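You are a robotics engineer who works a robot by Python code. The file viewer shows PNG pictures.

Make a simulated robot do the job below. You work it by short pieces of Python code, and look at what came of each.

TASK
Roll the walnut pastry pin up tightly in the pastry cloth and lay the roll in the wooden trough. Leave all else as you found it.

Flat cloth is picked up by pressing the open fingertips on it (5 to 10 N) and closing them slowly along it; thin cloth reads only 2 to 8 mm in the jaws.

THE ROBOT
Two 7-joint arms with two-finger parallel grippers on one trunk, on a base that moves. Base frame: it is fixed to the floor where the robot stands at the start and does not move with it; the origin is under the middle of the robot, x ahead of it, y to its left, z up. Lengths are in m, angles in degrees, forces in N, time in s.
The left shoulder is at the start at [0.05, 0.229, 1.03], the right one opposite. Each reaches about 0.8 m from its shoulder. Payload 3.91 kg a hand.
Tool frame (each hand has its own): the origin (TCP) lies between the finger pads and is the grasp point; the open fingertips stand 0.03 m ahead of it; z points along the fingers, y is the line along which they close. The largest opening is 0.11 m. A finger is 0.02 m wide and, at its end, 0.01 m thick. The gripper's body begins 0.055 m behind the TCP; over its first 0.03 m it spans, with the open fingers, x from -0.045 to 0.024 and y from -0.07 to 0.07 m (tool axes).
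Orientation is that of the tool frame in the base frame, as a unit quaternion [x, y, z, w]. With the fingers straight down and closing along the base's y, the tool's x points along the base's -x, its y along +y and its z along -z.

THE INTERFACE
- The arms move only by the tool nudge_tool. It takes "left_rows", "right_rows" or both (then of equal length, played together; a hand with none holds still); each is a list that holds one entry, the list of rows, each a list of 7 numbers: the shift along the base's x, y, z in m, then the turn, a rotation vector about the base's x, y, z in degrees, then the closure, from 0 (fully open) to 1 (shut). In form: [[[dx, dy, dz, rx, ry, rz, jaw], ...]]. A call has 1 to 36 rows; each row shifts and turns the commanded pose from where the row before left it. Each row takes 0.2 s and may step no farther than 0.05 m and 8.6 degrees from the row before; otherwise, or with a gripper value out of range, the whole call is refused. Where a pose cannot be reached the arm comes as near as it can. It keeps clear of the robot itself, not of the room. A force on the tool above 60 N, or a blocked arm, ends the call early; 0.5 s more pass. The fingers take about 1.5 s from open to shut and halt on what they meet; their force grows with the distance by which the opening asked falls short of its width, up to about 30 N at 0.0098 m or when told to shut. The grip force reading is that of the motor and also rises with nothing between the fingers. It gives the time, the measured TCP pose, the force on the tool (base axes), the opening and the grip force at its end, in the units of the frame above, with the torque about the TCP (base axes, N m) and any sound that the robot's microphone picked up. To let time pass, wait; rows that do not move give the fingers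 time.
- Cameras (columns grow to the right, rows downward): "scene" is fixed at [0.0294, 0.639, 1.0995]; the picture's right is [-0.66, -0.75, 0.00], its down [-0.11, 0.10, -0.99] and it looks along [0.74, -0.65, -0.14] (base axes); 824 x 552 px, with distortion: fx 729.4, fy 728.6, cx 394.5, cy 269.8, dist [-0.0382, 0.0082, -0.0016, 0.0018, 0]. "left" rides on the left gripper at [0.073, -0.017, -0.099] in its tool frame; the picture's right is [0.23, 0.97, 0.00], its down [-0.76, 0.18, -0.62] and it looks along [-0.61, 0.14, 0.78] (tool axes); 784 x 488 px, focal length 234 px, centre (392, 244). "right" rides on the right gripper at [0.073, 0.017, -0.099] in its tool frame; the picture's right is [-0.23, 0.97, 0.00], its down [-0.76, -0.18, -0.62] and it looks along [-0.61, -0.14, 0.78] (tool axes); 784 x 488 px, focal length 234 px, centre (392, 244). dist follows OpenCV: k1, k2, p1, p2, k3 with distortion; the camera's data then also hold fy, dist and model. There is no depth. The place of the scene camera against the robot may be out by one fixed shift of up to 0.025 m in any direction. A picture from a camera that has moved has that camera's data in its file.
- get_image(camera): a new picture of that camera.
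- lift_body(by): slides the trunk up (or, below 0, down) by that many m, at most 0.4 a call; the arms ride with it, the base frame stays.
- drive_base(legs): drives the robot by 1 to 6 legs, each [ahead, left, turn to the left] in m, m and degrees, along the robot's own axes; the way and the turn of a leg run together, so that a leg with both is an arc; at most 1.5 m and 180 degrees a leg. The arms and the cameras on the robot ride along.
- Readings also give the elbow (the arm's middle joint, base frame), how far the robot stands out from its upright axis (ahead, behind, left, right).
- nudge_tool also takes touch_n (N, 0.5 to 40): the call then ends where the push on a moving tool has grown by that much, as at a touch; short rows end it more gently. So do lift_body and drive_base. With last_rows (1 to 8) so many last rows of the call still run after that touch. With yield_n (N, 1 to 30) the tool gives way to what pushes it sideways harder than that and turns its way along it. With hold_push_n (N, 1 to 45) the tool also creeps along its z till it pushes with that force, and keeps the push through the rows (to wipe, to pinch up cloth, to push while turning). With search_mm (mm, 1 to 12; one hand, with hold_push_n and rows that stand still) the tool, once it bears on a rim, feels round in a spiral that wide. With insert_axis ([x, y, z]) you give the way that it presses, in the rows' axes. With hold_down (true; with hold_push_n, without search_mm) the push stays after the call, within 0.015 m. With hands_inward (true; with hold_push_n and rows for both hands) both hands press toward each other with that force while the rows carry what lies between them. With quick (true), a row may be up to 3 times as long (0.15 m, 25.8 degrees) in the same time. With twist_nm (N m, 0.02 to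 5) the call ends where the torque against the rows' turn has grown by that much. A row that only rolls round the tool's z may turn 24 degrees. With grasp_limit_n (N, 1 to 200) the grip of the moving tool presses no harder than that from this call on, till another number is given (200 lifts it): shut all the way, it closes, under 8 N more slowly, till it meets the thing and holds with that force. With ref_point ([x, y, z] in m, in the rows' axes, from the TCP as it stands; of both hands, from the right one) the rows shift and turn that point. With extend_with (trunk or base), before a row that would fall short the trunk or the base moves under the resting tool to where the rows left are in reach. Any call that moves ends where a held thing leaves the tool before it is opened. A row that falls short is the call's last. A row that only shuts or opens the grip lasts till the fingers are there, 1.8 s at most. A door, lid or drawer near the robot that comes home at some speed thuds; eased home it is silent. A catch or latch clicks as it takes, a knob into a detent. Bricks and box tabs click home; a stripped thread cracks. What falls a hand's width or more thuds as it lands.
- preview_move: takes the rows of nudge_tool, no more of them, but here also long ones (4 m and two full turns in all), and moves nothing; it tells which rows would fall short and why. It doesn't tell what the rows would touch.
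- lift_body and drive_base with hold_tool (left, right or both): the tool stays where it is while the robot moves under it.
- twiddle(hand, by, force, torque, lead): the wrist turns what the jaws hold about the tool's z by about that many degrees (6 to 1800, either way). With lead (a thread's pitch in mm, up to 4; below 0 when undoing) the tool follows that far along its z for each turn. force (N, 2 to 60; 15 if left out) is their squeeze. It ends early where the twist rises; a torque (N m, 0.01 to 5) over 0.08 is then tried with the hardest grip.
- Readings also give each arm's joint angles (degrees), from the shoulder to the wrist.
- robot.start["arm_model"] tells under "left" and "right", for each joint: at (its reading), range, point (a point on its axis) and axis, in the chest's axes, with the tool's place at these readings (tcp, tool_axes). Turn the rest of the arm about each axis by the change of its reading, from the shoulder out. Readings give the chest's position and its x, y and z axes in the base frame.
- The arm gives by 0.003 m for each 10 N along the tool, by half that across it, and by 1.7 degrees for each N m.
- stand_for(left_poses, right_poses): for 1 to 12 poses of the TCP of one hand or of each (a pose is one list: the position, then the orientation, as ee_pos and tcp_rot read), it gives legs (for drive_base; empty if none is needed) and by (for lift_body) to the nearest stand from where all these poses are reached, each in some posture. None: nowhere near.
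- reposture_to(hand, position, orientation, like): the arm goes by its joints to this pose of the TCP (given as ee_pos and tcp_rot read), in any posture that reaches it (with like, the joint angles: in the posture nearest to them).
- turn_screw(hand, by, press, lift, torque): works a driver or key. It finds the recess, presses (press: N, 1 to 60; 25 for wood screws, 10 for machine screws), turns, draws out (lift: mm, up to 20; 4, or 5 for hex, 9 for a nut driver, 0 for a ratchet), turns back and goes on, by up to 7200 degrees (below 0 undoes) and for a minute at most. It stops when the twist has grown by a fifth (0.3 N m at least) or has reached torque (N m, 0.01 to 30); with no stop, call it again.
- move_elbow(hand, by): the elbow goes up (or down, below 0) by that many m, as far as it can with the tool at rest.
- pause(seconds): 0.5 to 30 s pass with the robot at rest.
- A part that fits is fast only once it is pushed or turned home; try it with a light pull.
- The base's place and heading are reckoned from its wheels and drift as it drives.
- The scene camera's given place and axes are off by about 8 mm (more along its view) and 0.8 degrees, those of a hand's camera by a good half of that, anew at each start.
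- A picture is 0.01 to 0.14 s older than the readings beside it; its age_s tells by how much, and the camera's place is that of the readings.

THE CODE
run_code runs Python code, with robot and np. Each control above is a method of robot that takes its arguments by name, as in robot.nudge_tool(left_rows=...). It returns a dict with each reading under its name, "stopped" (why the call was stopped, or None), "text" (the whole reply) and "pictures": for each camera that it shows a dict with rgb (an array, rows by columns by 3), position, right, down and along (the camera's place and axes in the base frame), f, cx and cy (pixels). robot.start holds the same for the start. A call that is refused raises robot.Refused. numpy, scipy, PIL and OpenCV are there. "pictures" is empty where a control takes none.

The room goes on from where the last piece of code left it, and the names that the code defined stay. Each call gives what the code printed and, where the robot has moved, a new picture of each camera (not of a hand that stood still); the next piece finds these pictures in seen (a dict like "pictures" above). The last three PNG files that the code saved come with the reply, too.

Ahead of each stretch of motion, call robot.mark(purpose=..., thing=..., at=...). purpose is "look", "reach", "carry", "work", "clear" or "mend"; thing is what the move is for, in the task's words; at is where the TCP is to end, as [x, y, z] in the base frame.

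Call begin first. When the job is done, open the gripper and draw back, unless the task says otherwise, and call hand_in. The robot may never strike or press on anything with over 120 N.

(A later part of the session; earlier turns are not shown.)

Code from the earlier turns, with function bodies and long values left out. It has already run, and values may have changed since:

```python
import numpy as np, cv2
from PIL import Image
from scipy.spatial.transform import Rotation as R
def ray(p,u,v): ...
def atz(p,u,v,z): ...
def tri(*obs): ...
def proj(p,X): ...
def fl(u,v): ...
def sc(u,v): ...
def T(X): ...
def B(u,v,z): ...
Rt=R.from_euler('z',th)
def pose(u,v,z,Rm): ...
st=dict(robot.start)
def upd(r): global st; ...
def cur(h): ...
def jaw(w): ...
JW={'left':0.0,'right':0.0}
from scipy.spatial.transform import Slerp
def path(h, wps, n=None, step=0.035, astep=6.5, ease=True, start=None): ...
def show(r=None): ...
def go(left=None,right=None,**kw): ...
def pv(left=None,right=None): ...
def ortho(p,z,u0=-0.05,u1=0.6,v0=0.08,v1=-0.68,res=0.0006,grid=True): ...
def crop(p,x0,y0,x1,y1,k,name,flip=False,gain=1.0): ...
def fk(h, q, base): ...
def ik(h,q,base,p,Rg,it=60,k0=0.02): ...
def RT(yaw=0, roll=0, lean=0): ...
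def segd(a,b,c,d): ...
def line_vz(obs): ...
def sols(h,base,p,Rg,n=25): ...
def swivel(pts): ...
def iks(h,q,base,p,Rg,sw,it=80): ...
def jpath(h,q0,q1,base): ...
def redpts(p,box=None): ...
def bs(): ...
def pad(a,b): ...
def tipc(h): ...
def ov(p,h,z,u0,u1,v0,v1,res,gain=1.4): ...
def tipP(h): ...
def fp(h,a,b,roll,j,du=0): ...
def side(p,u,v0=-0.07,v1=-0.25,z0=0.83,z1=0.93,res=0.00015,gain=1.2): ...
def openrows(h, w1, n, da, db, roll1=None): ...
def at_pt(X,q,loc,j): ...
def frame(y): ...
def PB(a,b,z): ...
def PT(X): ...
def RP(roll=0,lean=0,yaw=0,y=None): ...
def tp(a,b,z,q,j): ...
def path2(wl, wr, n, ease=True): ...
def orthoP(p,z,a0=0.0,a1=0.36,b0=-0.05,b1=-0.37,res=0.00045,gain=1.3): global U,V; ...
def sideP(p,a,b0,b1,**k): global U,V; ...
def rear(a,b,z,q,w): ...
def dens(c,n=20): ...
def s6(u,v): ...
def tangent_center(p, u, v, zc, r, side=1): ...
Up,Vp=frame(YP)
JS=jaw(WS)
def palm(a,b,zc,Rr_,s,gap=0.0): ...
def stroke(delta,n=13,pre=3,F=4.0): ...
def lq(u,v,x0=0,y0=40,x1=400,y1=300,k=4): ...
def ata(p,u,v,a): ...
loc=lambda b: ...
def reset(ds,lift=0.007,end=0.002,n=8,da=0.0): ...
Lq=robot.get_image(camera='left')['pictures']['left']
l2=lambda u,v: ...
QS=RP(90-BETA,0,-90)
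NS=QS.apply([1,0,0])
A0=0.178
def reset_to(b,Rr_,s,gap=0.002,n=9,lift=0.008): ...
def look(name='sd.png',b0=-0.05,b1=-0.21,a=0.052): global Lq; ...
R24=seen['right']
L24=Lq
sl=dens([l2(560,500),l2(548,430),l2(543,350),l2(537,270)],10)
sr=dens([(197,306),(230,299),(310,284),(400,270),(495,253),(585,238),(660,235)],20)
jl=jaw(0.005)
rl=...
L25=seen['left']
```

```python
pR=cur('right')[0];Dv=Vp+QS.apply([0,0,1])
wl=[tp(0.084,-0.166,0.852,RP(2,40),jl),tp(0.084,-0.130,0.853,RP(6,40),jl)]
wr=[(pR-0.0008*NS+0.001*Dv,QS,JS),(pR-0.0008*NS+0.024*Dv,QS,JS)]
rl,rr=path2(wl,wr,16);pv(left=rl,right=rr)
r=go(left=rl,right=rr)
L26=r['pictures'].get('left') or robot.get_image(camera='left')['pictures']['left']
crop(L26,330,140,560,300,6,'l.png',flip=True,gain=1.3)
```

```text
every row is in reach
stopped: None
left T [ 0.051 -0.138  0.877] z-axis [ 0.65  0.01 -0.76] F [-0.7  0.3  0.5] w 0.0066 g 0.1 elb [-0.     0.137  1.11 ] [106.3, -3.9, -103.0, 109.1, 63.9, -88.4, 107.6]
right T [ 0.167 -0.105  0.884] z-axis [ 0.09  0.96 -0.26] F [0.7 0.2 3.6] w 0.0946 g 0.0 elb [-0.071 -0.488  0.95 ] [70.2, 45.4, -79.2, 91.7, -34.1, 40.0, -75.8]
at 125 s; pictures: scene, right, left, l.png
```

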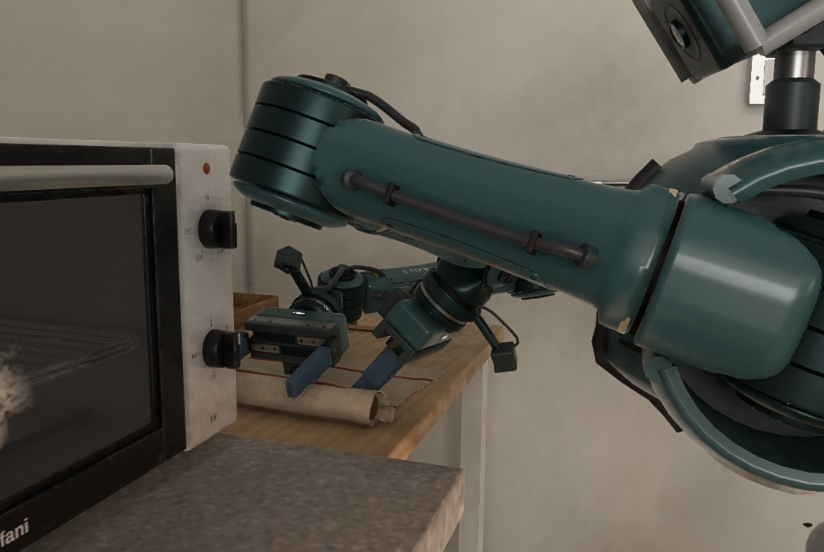

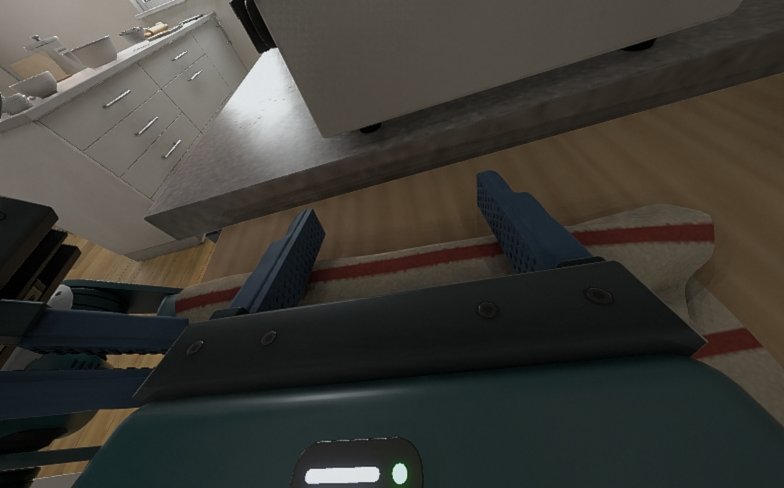

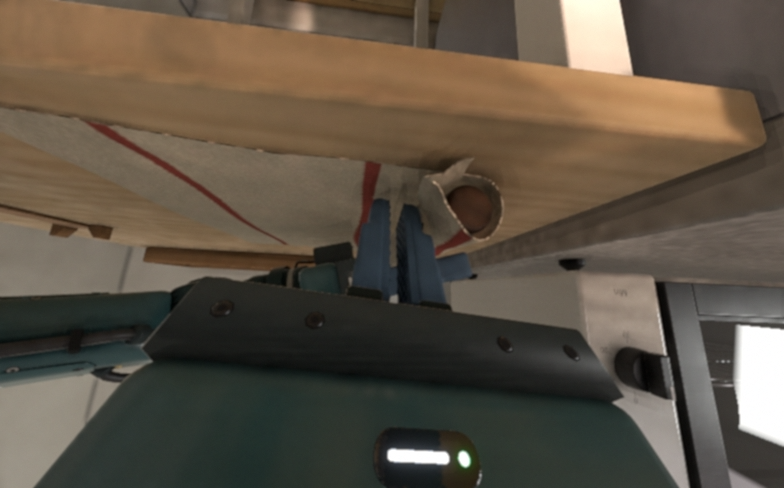

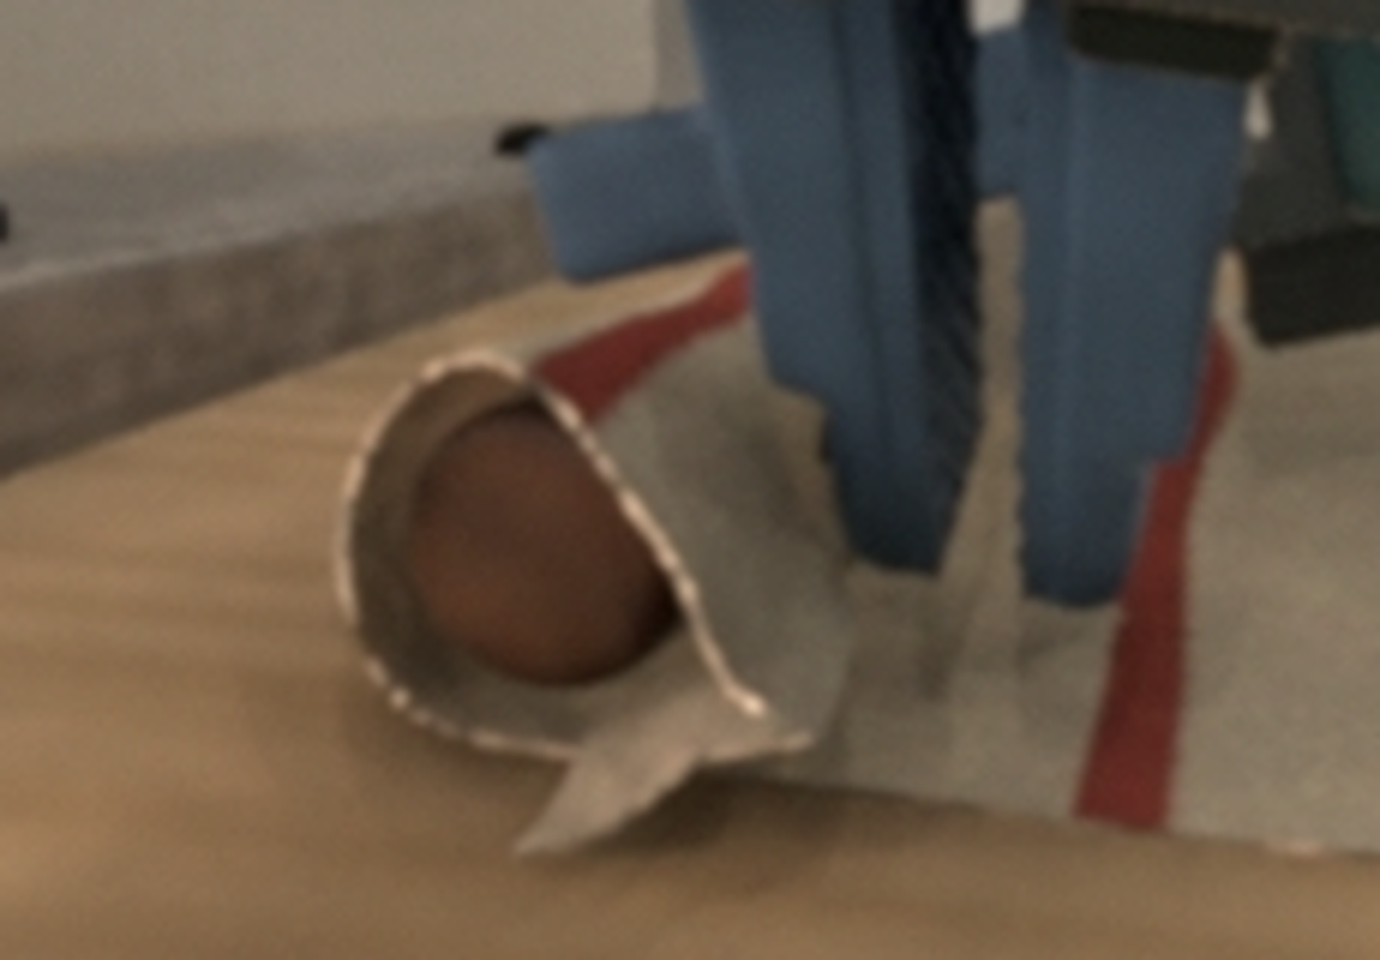

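```python
pR=cur('right')[0]
wl=[tp(0.084,-0.135,0.853,RP(6,40),jl),tp(0.084,-0.161,0.853,RP(3,40),jl)]
wr=[(pR-0.002*Dv,QS,JS),(pR-0.027*Dv,QS,JS)]
rl,rr=path2(wl,wr,10)
r=go(left=rl,right=rr)
L27=robot.get_image(camera='left')['pictures']['left']
crop(L27,330,140,560,300,6,'l.png',flip=True,gain=1.3)
```

```text
stopped: None
left T [ 0.049 -0.167  0.876] z-axis [ 0.65 -0.02 -0.76] F [-0.9 -0.1  0.6] w 0.0066 g 0.1 elb [1.000e-03 1.170e-01 1.104e+00] [104.8, -8.0, -101.9, 104.4, 63.0, -87.8, 108.4]
right T [ 0.163 -0.157  0.889] z-axis [ 0.1   0.96 -0.26] F [-1.   0.8  2. ] w 0.0947 g 0.2 elb [-0.101 -0.512  0.958] [68.1, 52.4, -75.6, 92.6, -31.6, 46.1, -78.9]
at 128 s; pictures: scene, right, left, l.png
```

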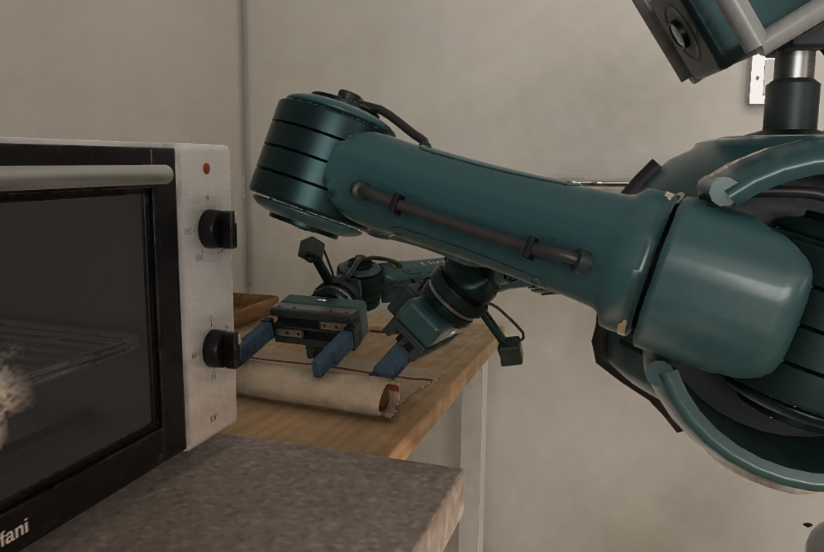

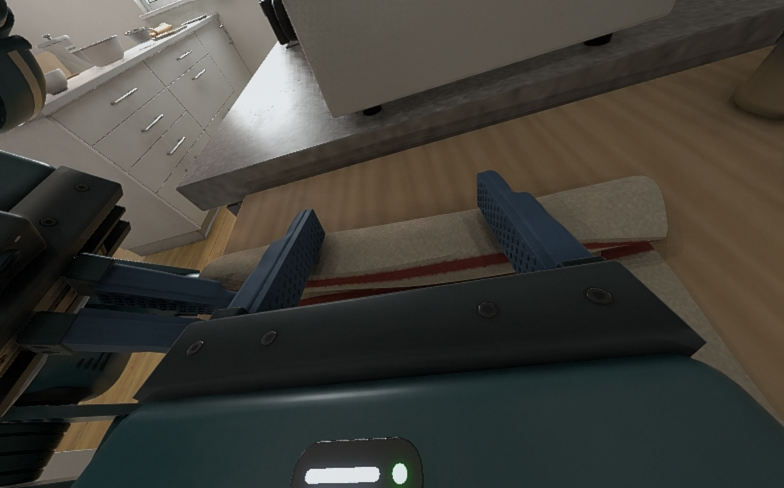

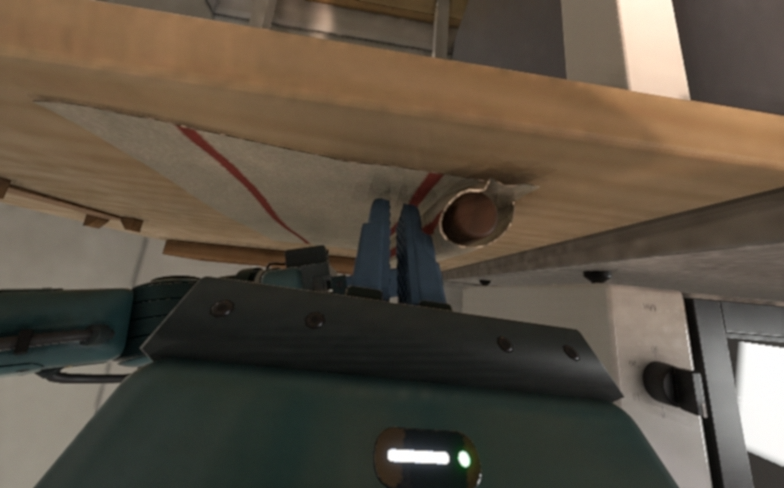

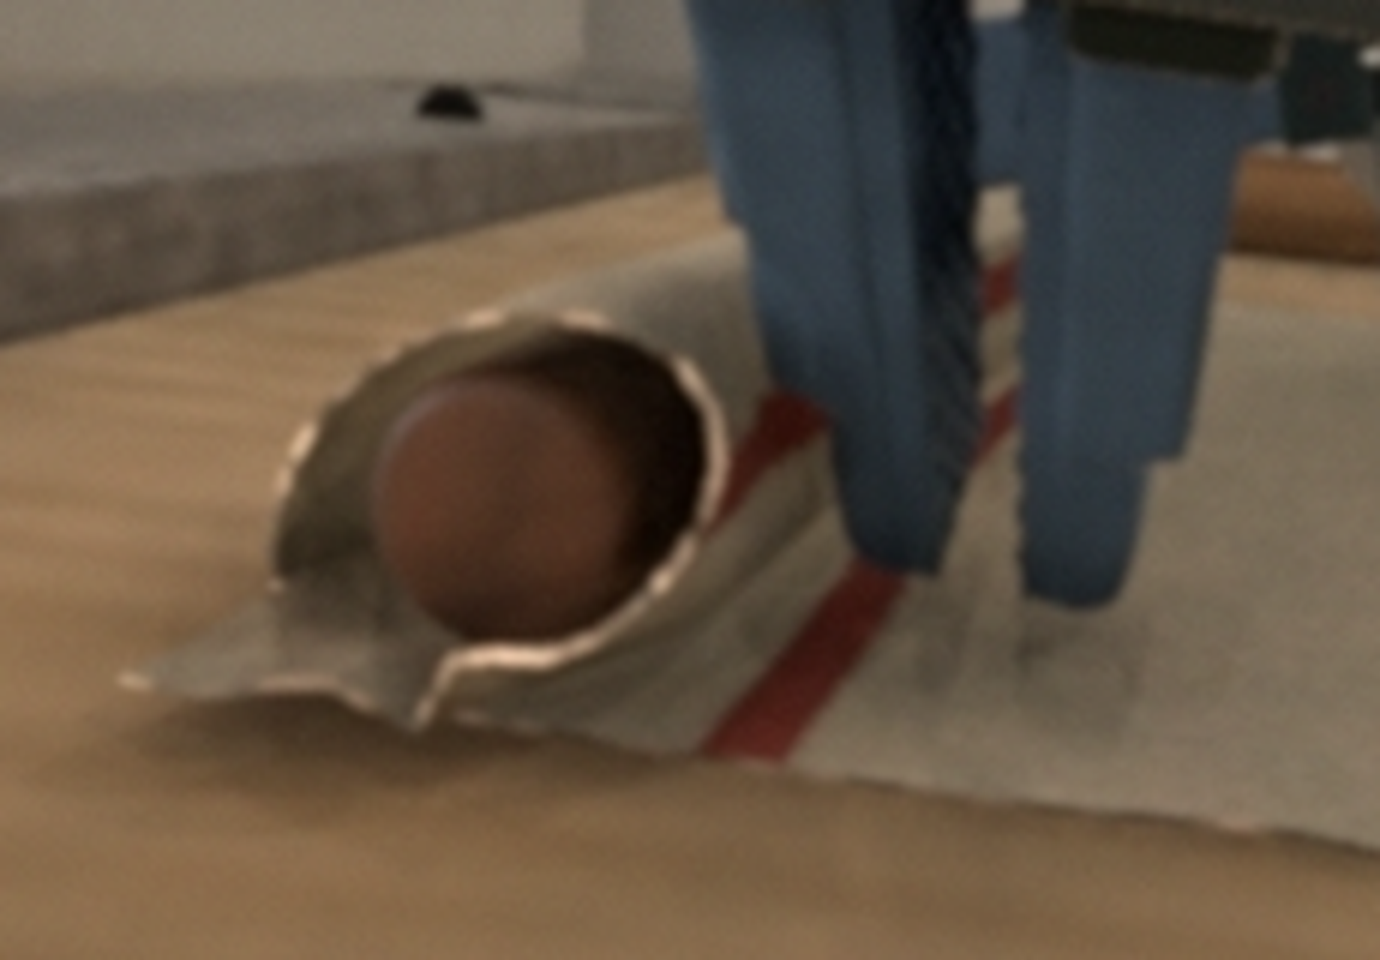

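```python
show()
Sq=robot.get_image(camera='scene')['pictures']['scene']
Lq=robot.get_image(camera='left')['pictures']['left']
Rq=robot.get_image(camera='right')['pictures']['right']
Image.fromarray(Sq['rgb']).resize((1648,1104),Image.LANCZOS).save('s.png')
Image.fromarray(Lq['rgb']).resize((1568,976),Image.LANCZOS).save('l.png')
Image.fromarray(Rq['rgb']).resize((1568,976),Image.LANCZOS).save('r.png')
print(NS, Rt.inv().apply(NS), (Rt.inv()*QS).as_matrix().round(2))
```

```text
(wl, wr, n, ease=True)
left T [ 0.049 -0.167  0.876] z-axis [ 0.65 -0.02 -0.76] F [-0.9 -0.1  0.6] w 0.0066 g 0.1 elb [1.000e-03 1.170e-01 1.104e+00] [104.8, -8.0, -101.9, 104.4, 63.0, -87.8, 108.4]
right T [ 0.163 -0.157  0.889] z-axis [ 0.1   0.96 -0.26] F [-1.   0.8  2. ] w 0.0947 g 0.2 elb [-0.101 -0.512  0.958] [68.1, 52.4, -75.6, 92.6, -31.6, 46.1, -78.9]
[-0.1126461   0.23301964  0.96592583] [0.02480671 0.25762749 0.96592583] [[ 0.02  1.    0.09]
 [ 0.26 -0.1   0.96]
 [ 0.97  0.   -0.26]]
at 130 s; pictures: s.png, l.png, r.png
```

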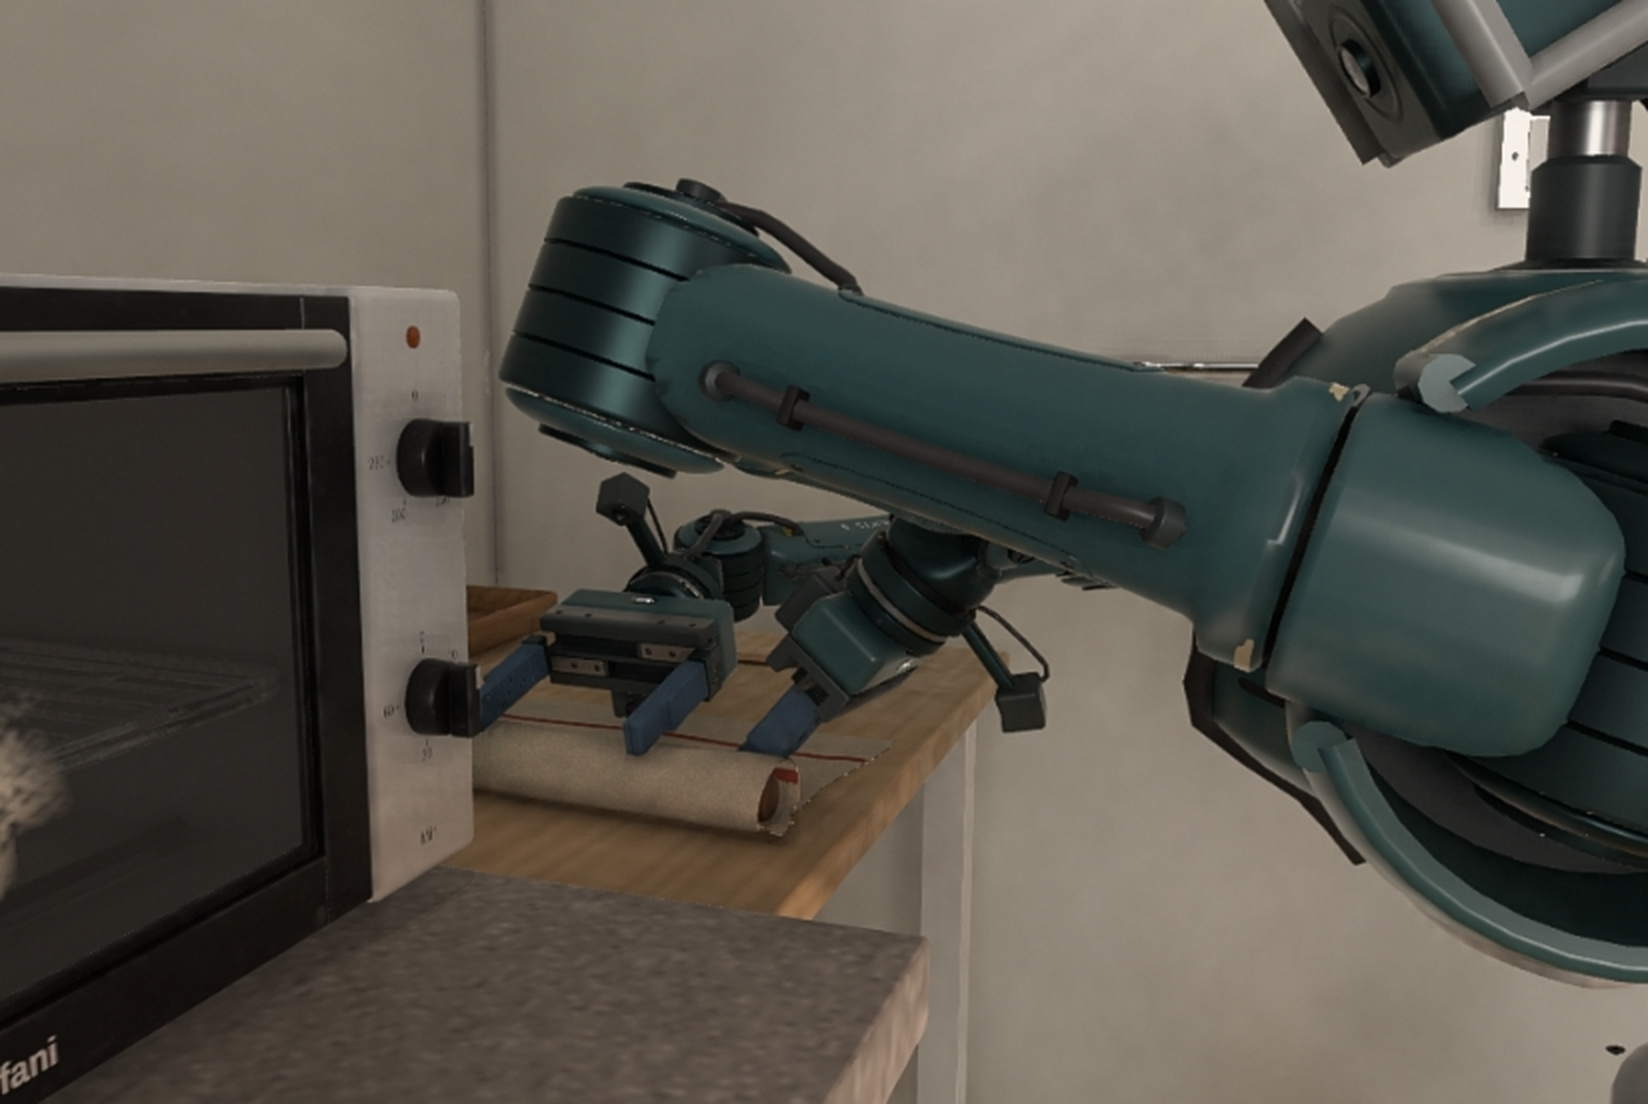

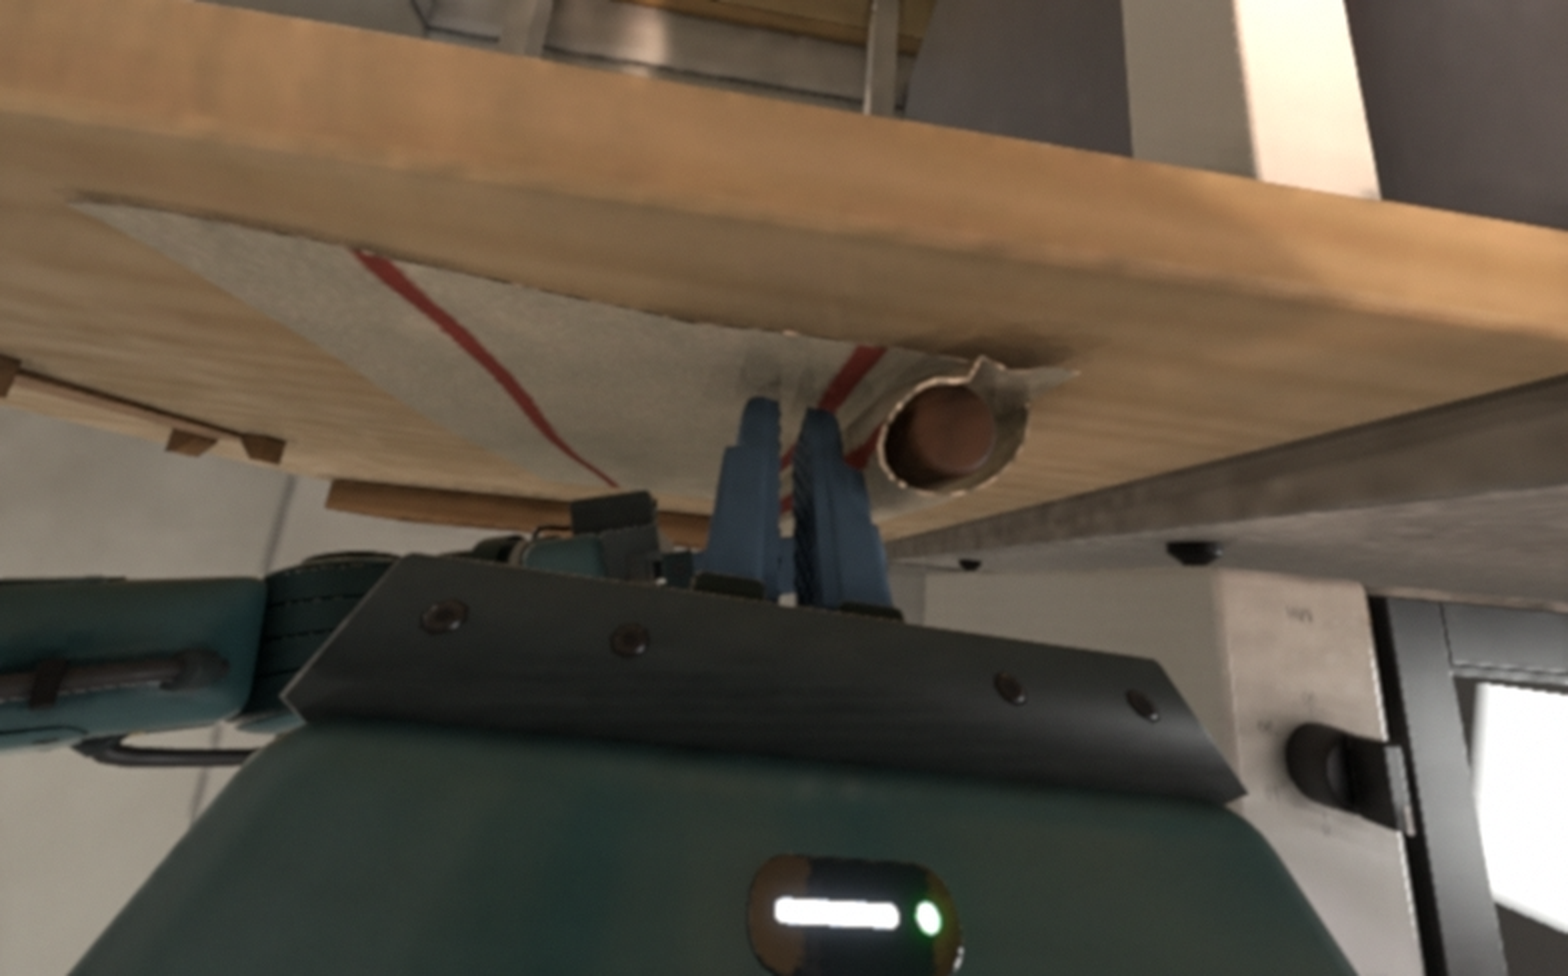

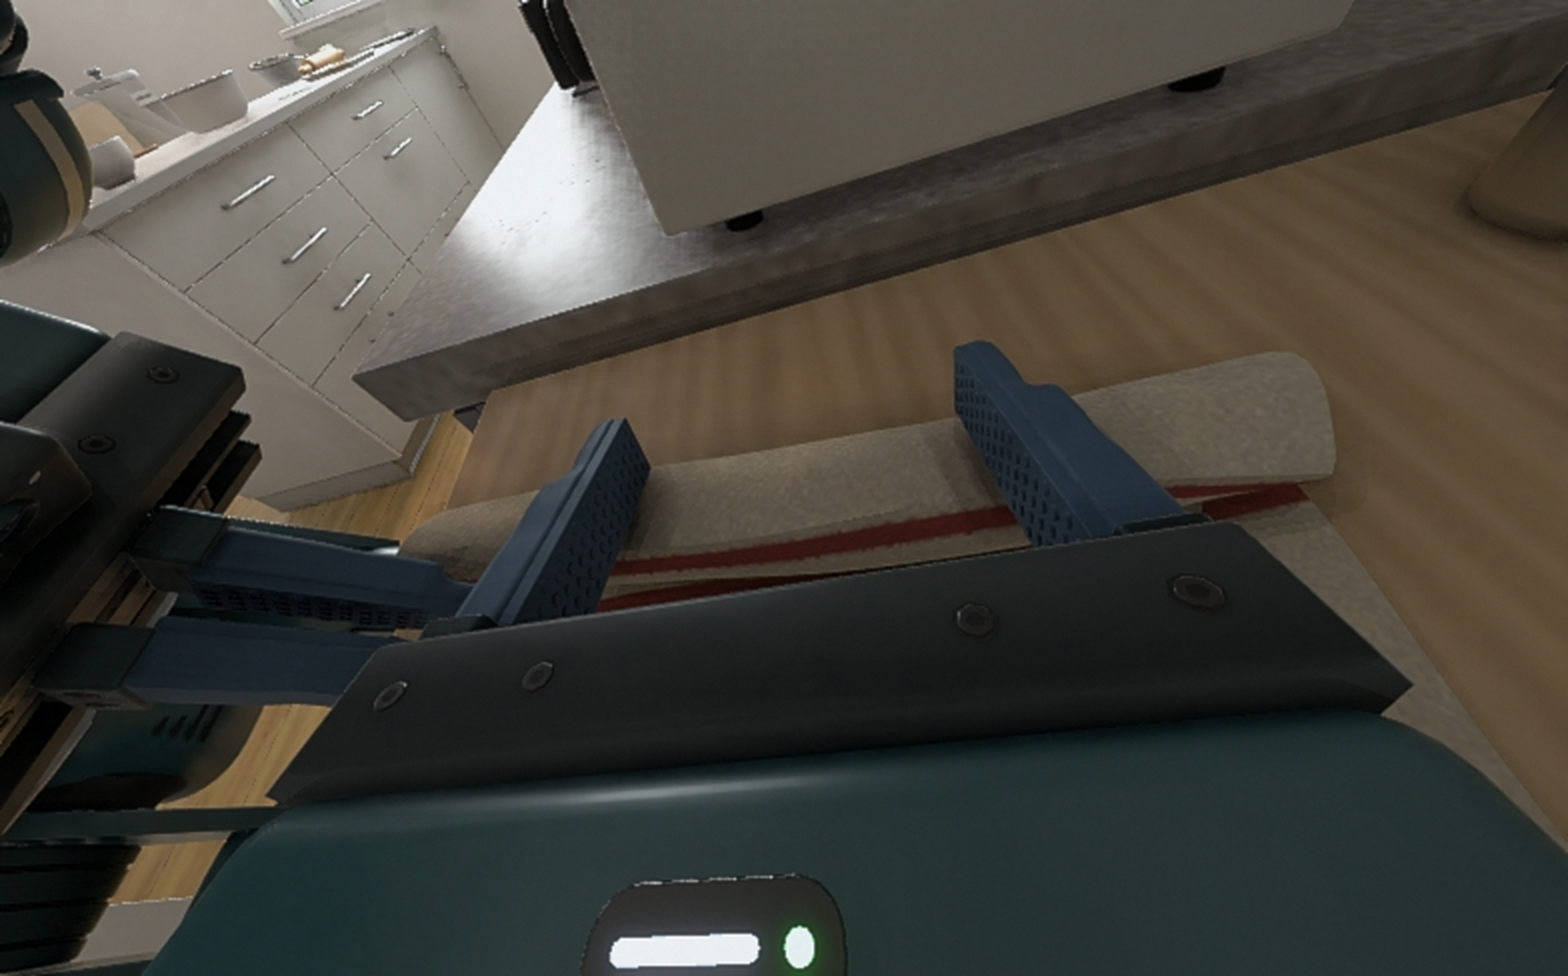

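```python
print(PT(cur('right')[0]), PT(palm(A0,-0.126,0.86,0.019,0.005)))
def reset_rows(b,Rr_,s,gap=0.002,n=9,lift=0.008):
    p,q=cur('right');zc=0.841+Rr_;pe=palm(A0,b,zc,Rr_,s,gap);n0=q.apply([1,0,0])
    p1=p+n0*0.004
    wp=[(p1+0.08*(pe-p1)+NS*(lift-0.004),Slerp([0,1],R.concatenate([q,QS]))(0.1),JS),(pe+0.08*(p1-pe)+NS*(lift-gap),QS,JS),(pe,QS,JS)]
    return [[*map(float,n0*0.004),0,0,0,JS]]+path('right',wp,n=n-1,step=0.01,start=(p1,q)),pe
rr,pe=reset_rows(-0.126,0.019,0.055,n=10)
pl,ql=cur('left')
lw=B(-0.03,-0.16,0.925)
lr=path('left',[(pl-ql.apply([0,0,0.04]),ql,JW['left']),(lw,RT(0,0,35),JW['left'])],n=10)
pv(left=lr,right=rr)
robot.mark(purpose='reach',thing='roll of pastry cloth round the pin',at=[float(x) for x in pe])
r=go(left=lr,right=rr)
look(b0=-0.07,b1=-0.23)
```

```text
[ 0.177  -0.1403  0.8893] [ 0.178  -0.1426  0.8945]
every row is in reach
stopped: None
left T [-0.032 -0.162  0.923] z-axis [ 0.58  0.   -0.82] F [0.1 0.5 0.6] w 0.0066 g 0.1 elb [-0.01   0.104  1.13 ] [109.0, -9.7, -90.3, 112.1, 76.0, -97.9, 120.4]
right T [ 0.168 -0.111  0.884] z-axis [ 0.09  0.96 -0.26] F [-0.8 -1.3 -0.7] w 0.0947 g 0.1 elb [-0.076 -0.491  0.951] [69.6, 46.3, -78.3, 91.9, -34.0, 40.7, -76.6]
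at 132 s; pictures: scene, right, left, sd.png
```

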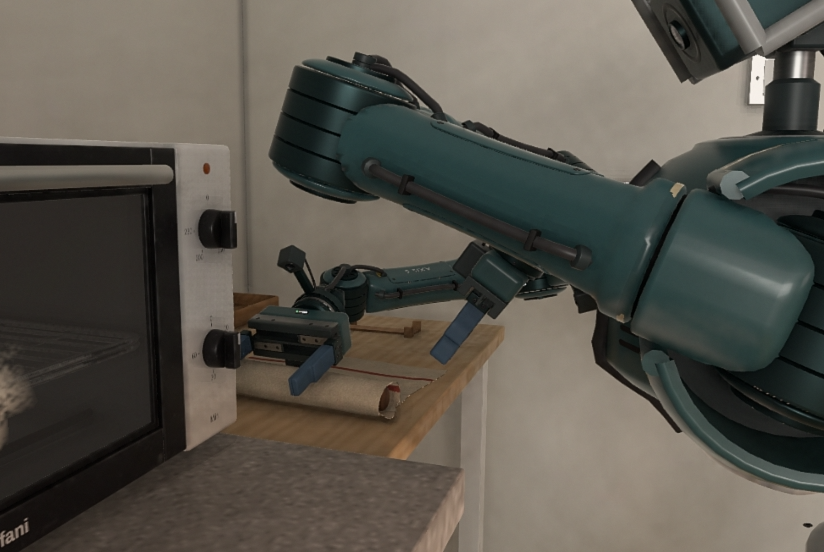

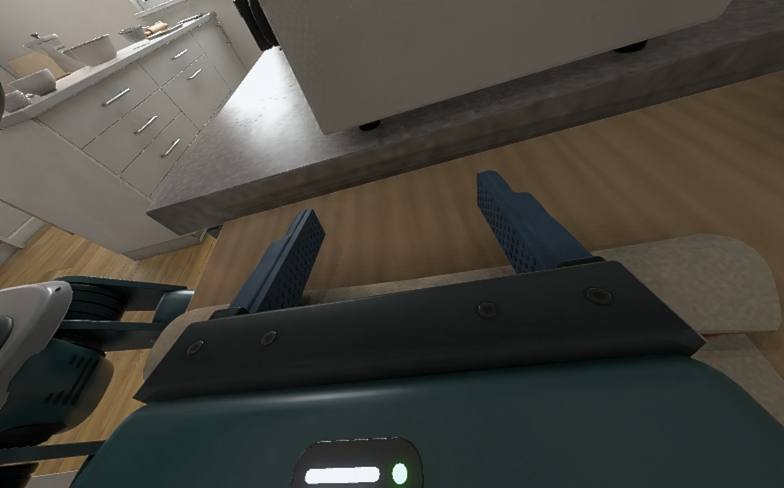

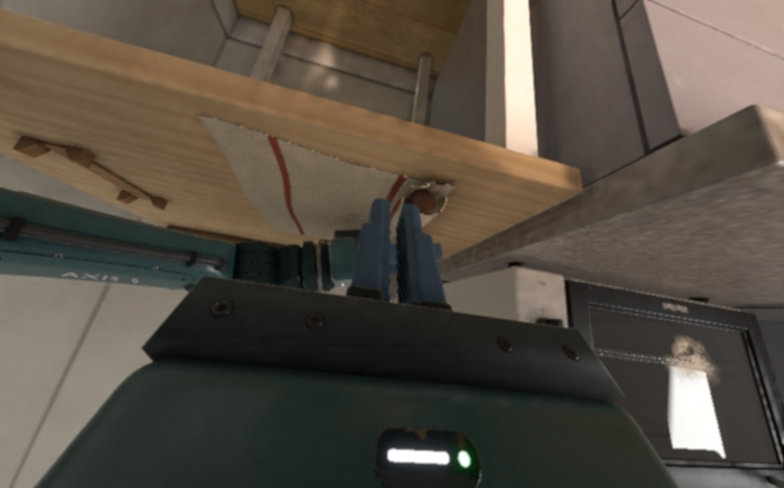

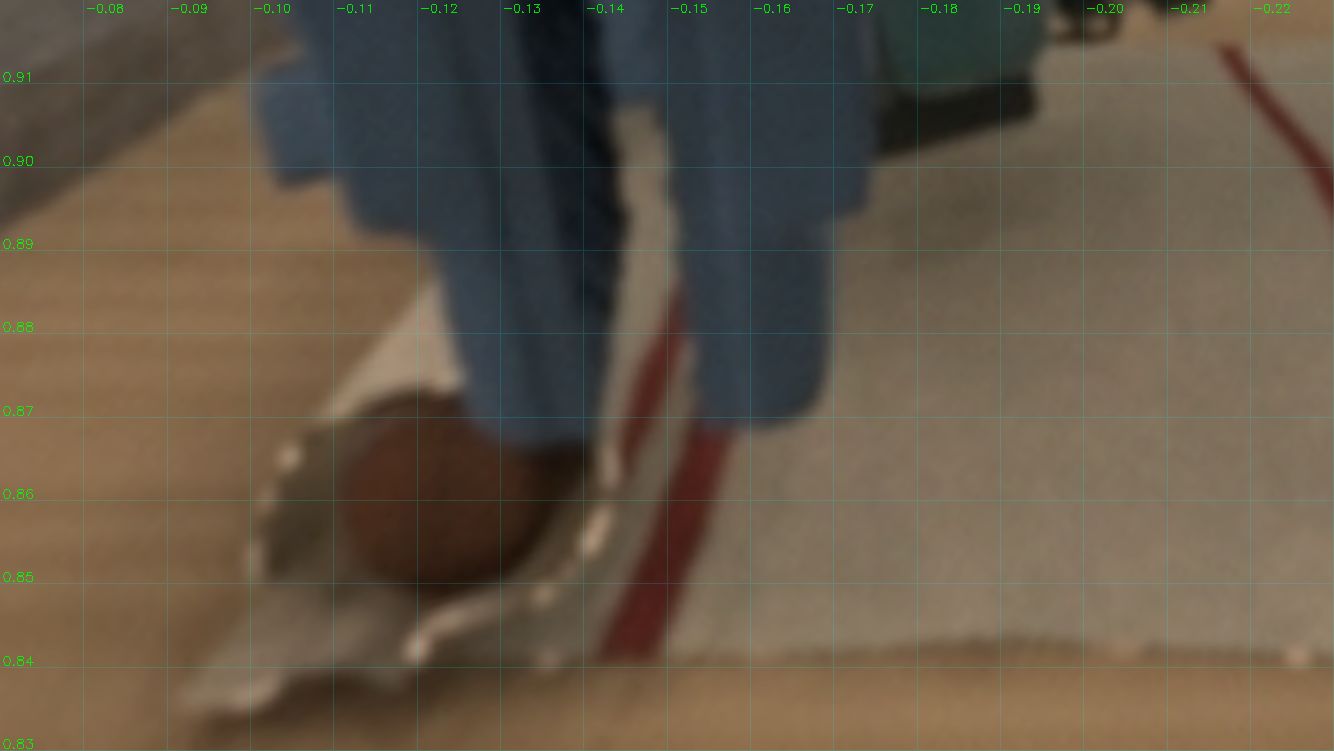

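```python
pe=cur('right')[0]-0.048*(Vp+QS.apply([0,0,1]))
robot.mark(purpose='work',thing='roll the pin up in the pastry cloth',at=[float(x) for x in pe])
r=stroke(-0.048,n=13,pre=3,F=3)
look(b0=-0.10,b1=-0.26)
crop(Lq,270,110,490,270,6,'c.png',flip=True,gain=1.2)
```

```text
stopped: None
left T [-0.031 -0.162  0.923] z-axis [ 0.57  0.   -0.82] F [-1.  -0.3 -1. ] w 0.0066 g 0.1 elb [-0.01   0.105  1.126] [109.0, -9.7, -90.4, 112.0, 76.0, -97.8, 120.3]
right T [ 0.159 -0.207  0.891] z-axis [ 0.09  0.96 -0.26] F [-0.4  0.6  2.3] w 0.0947 g 0.0 elb [-0.123 -0.531  0.96 ] [65.8, 57.8, -72.5, 91.3, -29.3, 52.7, -82.1]
creep [-0.005  -0.0004 -0.001 ] torque [0.05 0.02 0.  ]
at 136 s; pictures: scene, right, sd.png, c.png
```

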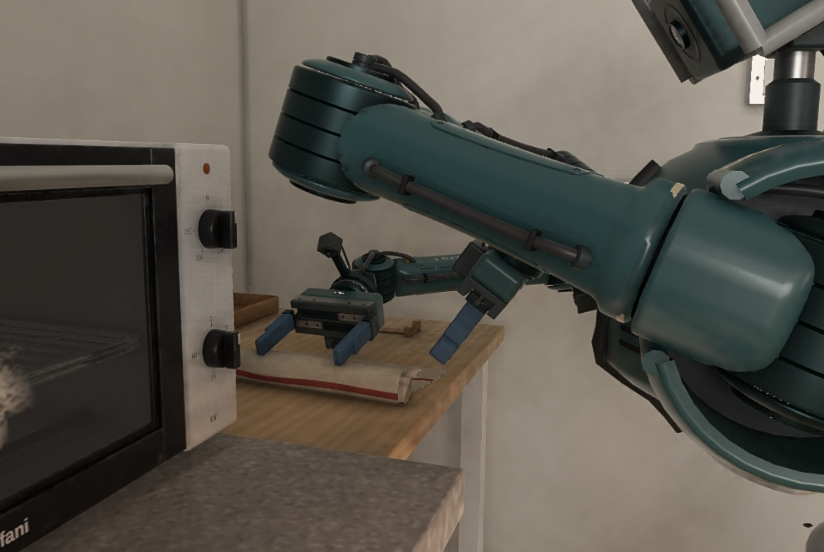

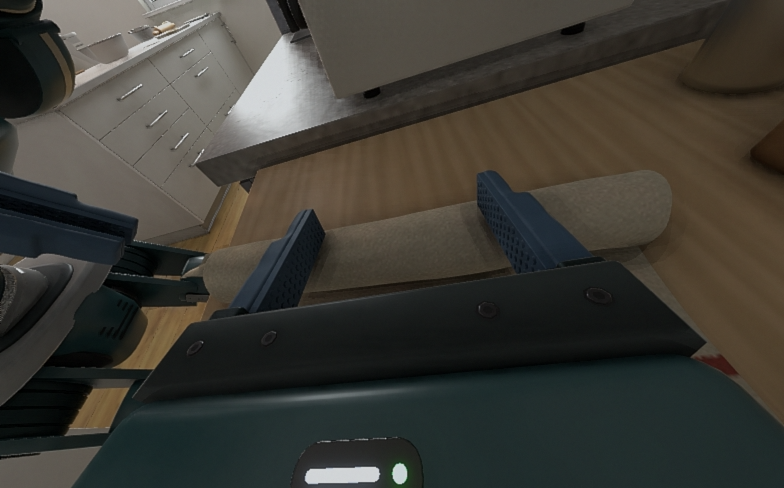

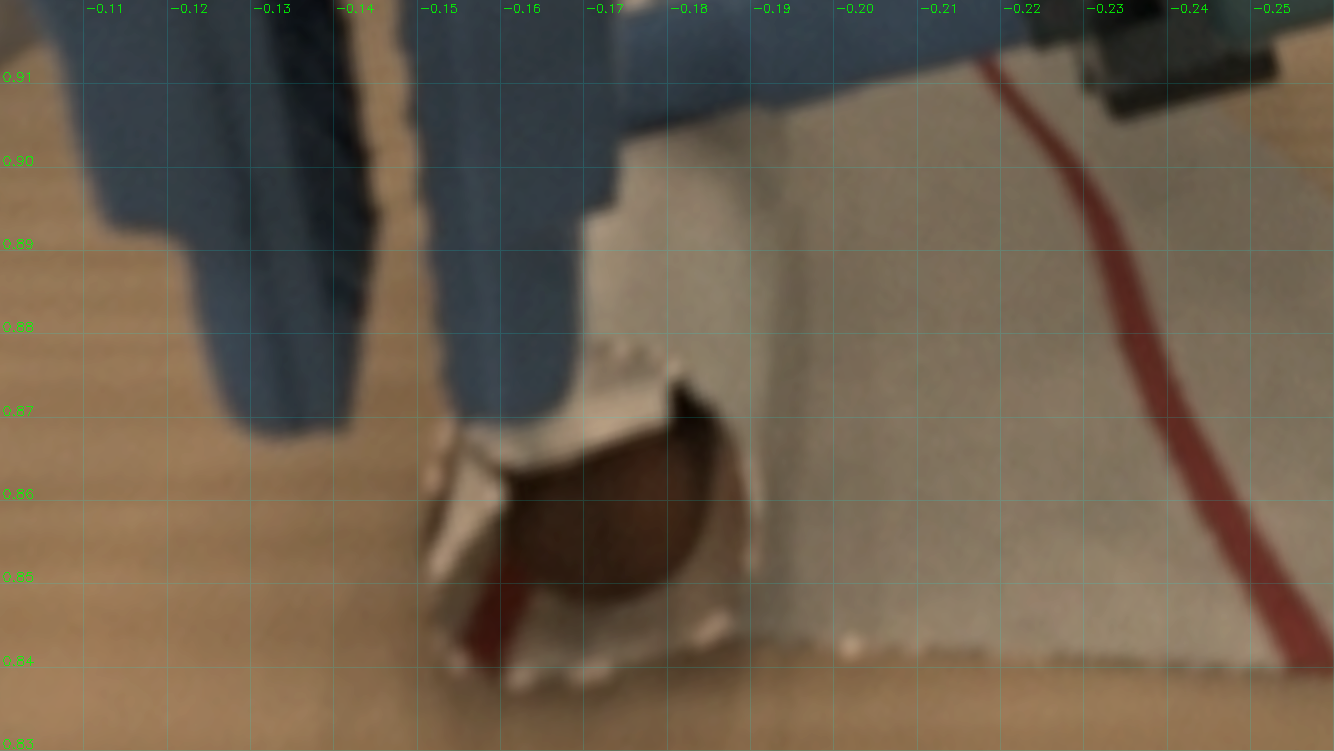

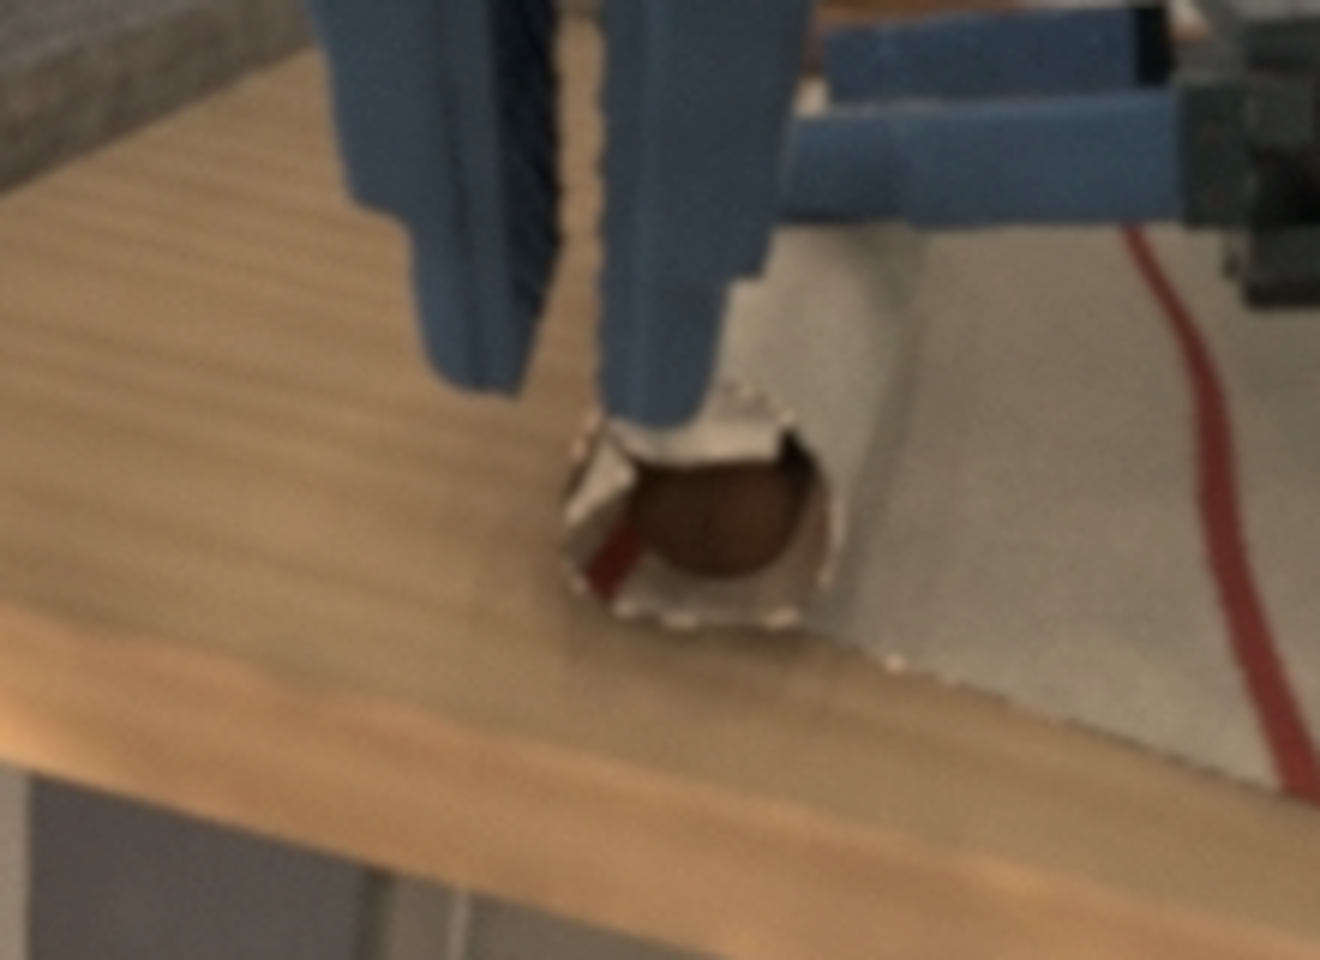

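```python
Sq=seen['scene'];Rq=seen['right']
crop(Sq,225,325,465,430,6,'c.png',gain=1.4)
Image.fromarray(orthoP(Rq,0.865,a0=0.0,a1=0.36,b0=-0.05,b1=-0.37)).save('o.png')
```

```text
at 136 s; pictures: c.png, o.png
```

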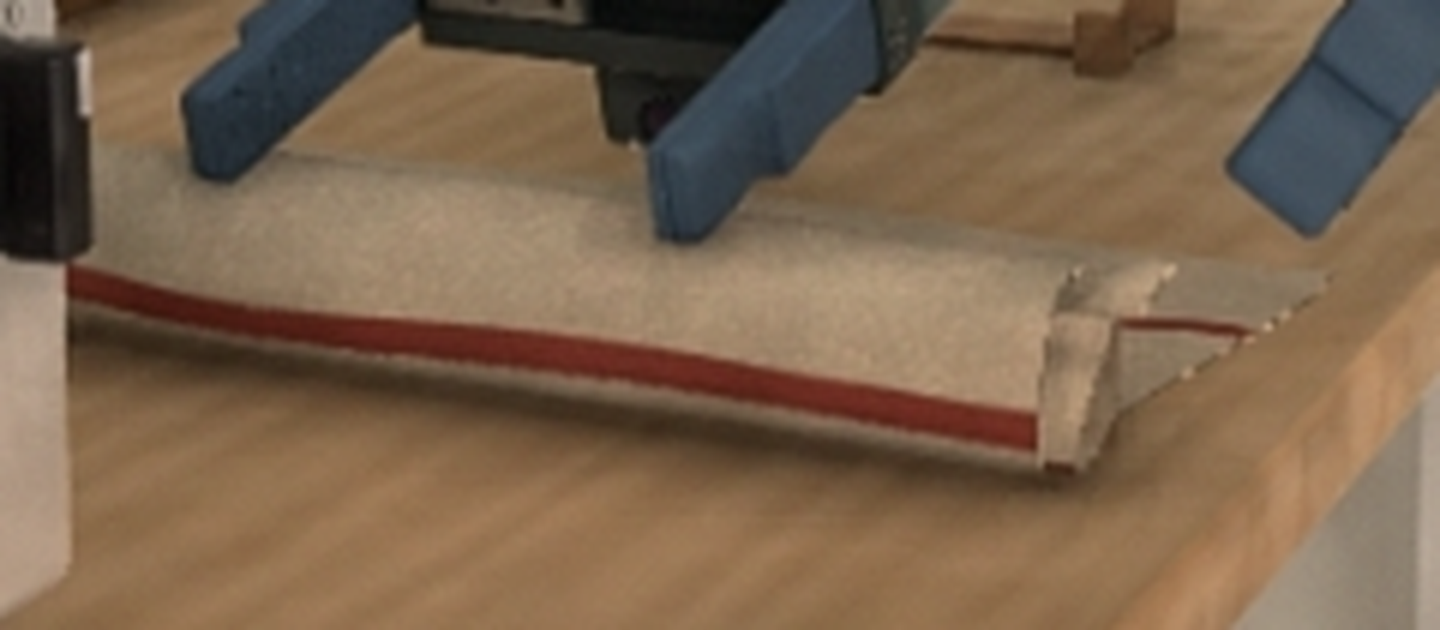

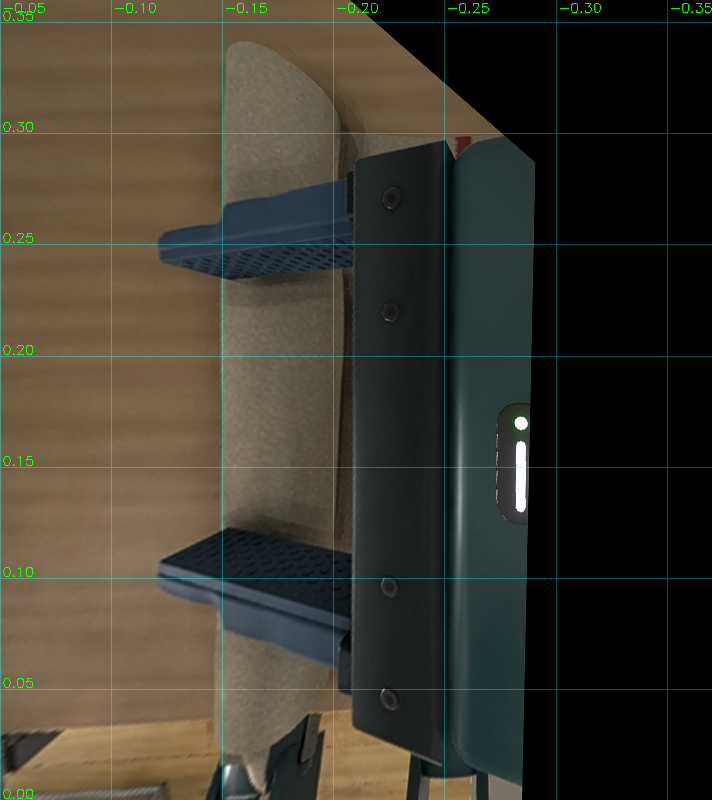

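```python
rr,pe=reset_rows(-0.173,0.0185,0.055,n=8)
robot.mark(purpose='work',thing='roll the pin up in the pastry cloth',at=[float(x) for x in pe-0.048*(Vp+QS.apply([0,0,1]))])
r=go(right=rr)
look('sd0.png',b0=-0.12,b1=-0.28)
if r['stopped'] is None and np.linalg.norm(st['right_force'])<4:
    r=stroke(-0.048,n=13,pre=2,F=3)
look(b0=-0.15,b1=-0.31)
crop(Lq,240,100,460,260,6,'c.png',flip=True,gain=1.2)
```

```text
stopped: None
left T [-0.03  -0.16   0.925] z-axis [ 0.57  0.   -0.82] F [-0.5  0.7 -0.4] w 0.0066 g 0.0 elb [-0.01   0.105  1.126] [109.0, -9.7, -90.4, 112.0, 76.0, -97.9, 120.3]
right T [ 0.165 -0.157  0.882] z-axis [ 0.09  0.96 -0.26] F [-0.4 -0.2 -0.6] w 0.0947 g 0.0 elb [-0.102 -0.514  0.95 ] [66.0, 51.7, -73.8, 91.8, -33.0, 46.7, -79.2]
stopped: None
left T [-0.031 -0.16   0.925] z-axis [ 0.57  0.   -0.82] F [-0.2  0.1 -0.3] w 0.0066 g 0.1 elb [-0.01   0.105  1.126] [109.0, -9.7, -90.4, 112.0, 76.0, -97.8, 120.3]
right T [ 0.155 -0.253  0.894] z-axis [ 0.1   0.96 -0.25] F [ 0.2 -0.1  1.2] w 0.0947 g 0.0 elb [-0.145 -0.548  0.963] [62.7, 61.8, -68.3, 88.8, -27.9, 59.3, -84.9]
creep [-0.0006  0.0001 -0.0019] torque [ 0.06  0.08 -0.01]
at 142 s; pictures: scene, right, sd0.png, sd.png, c.png
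```

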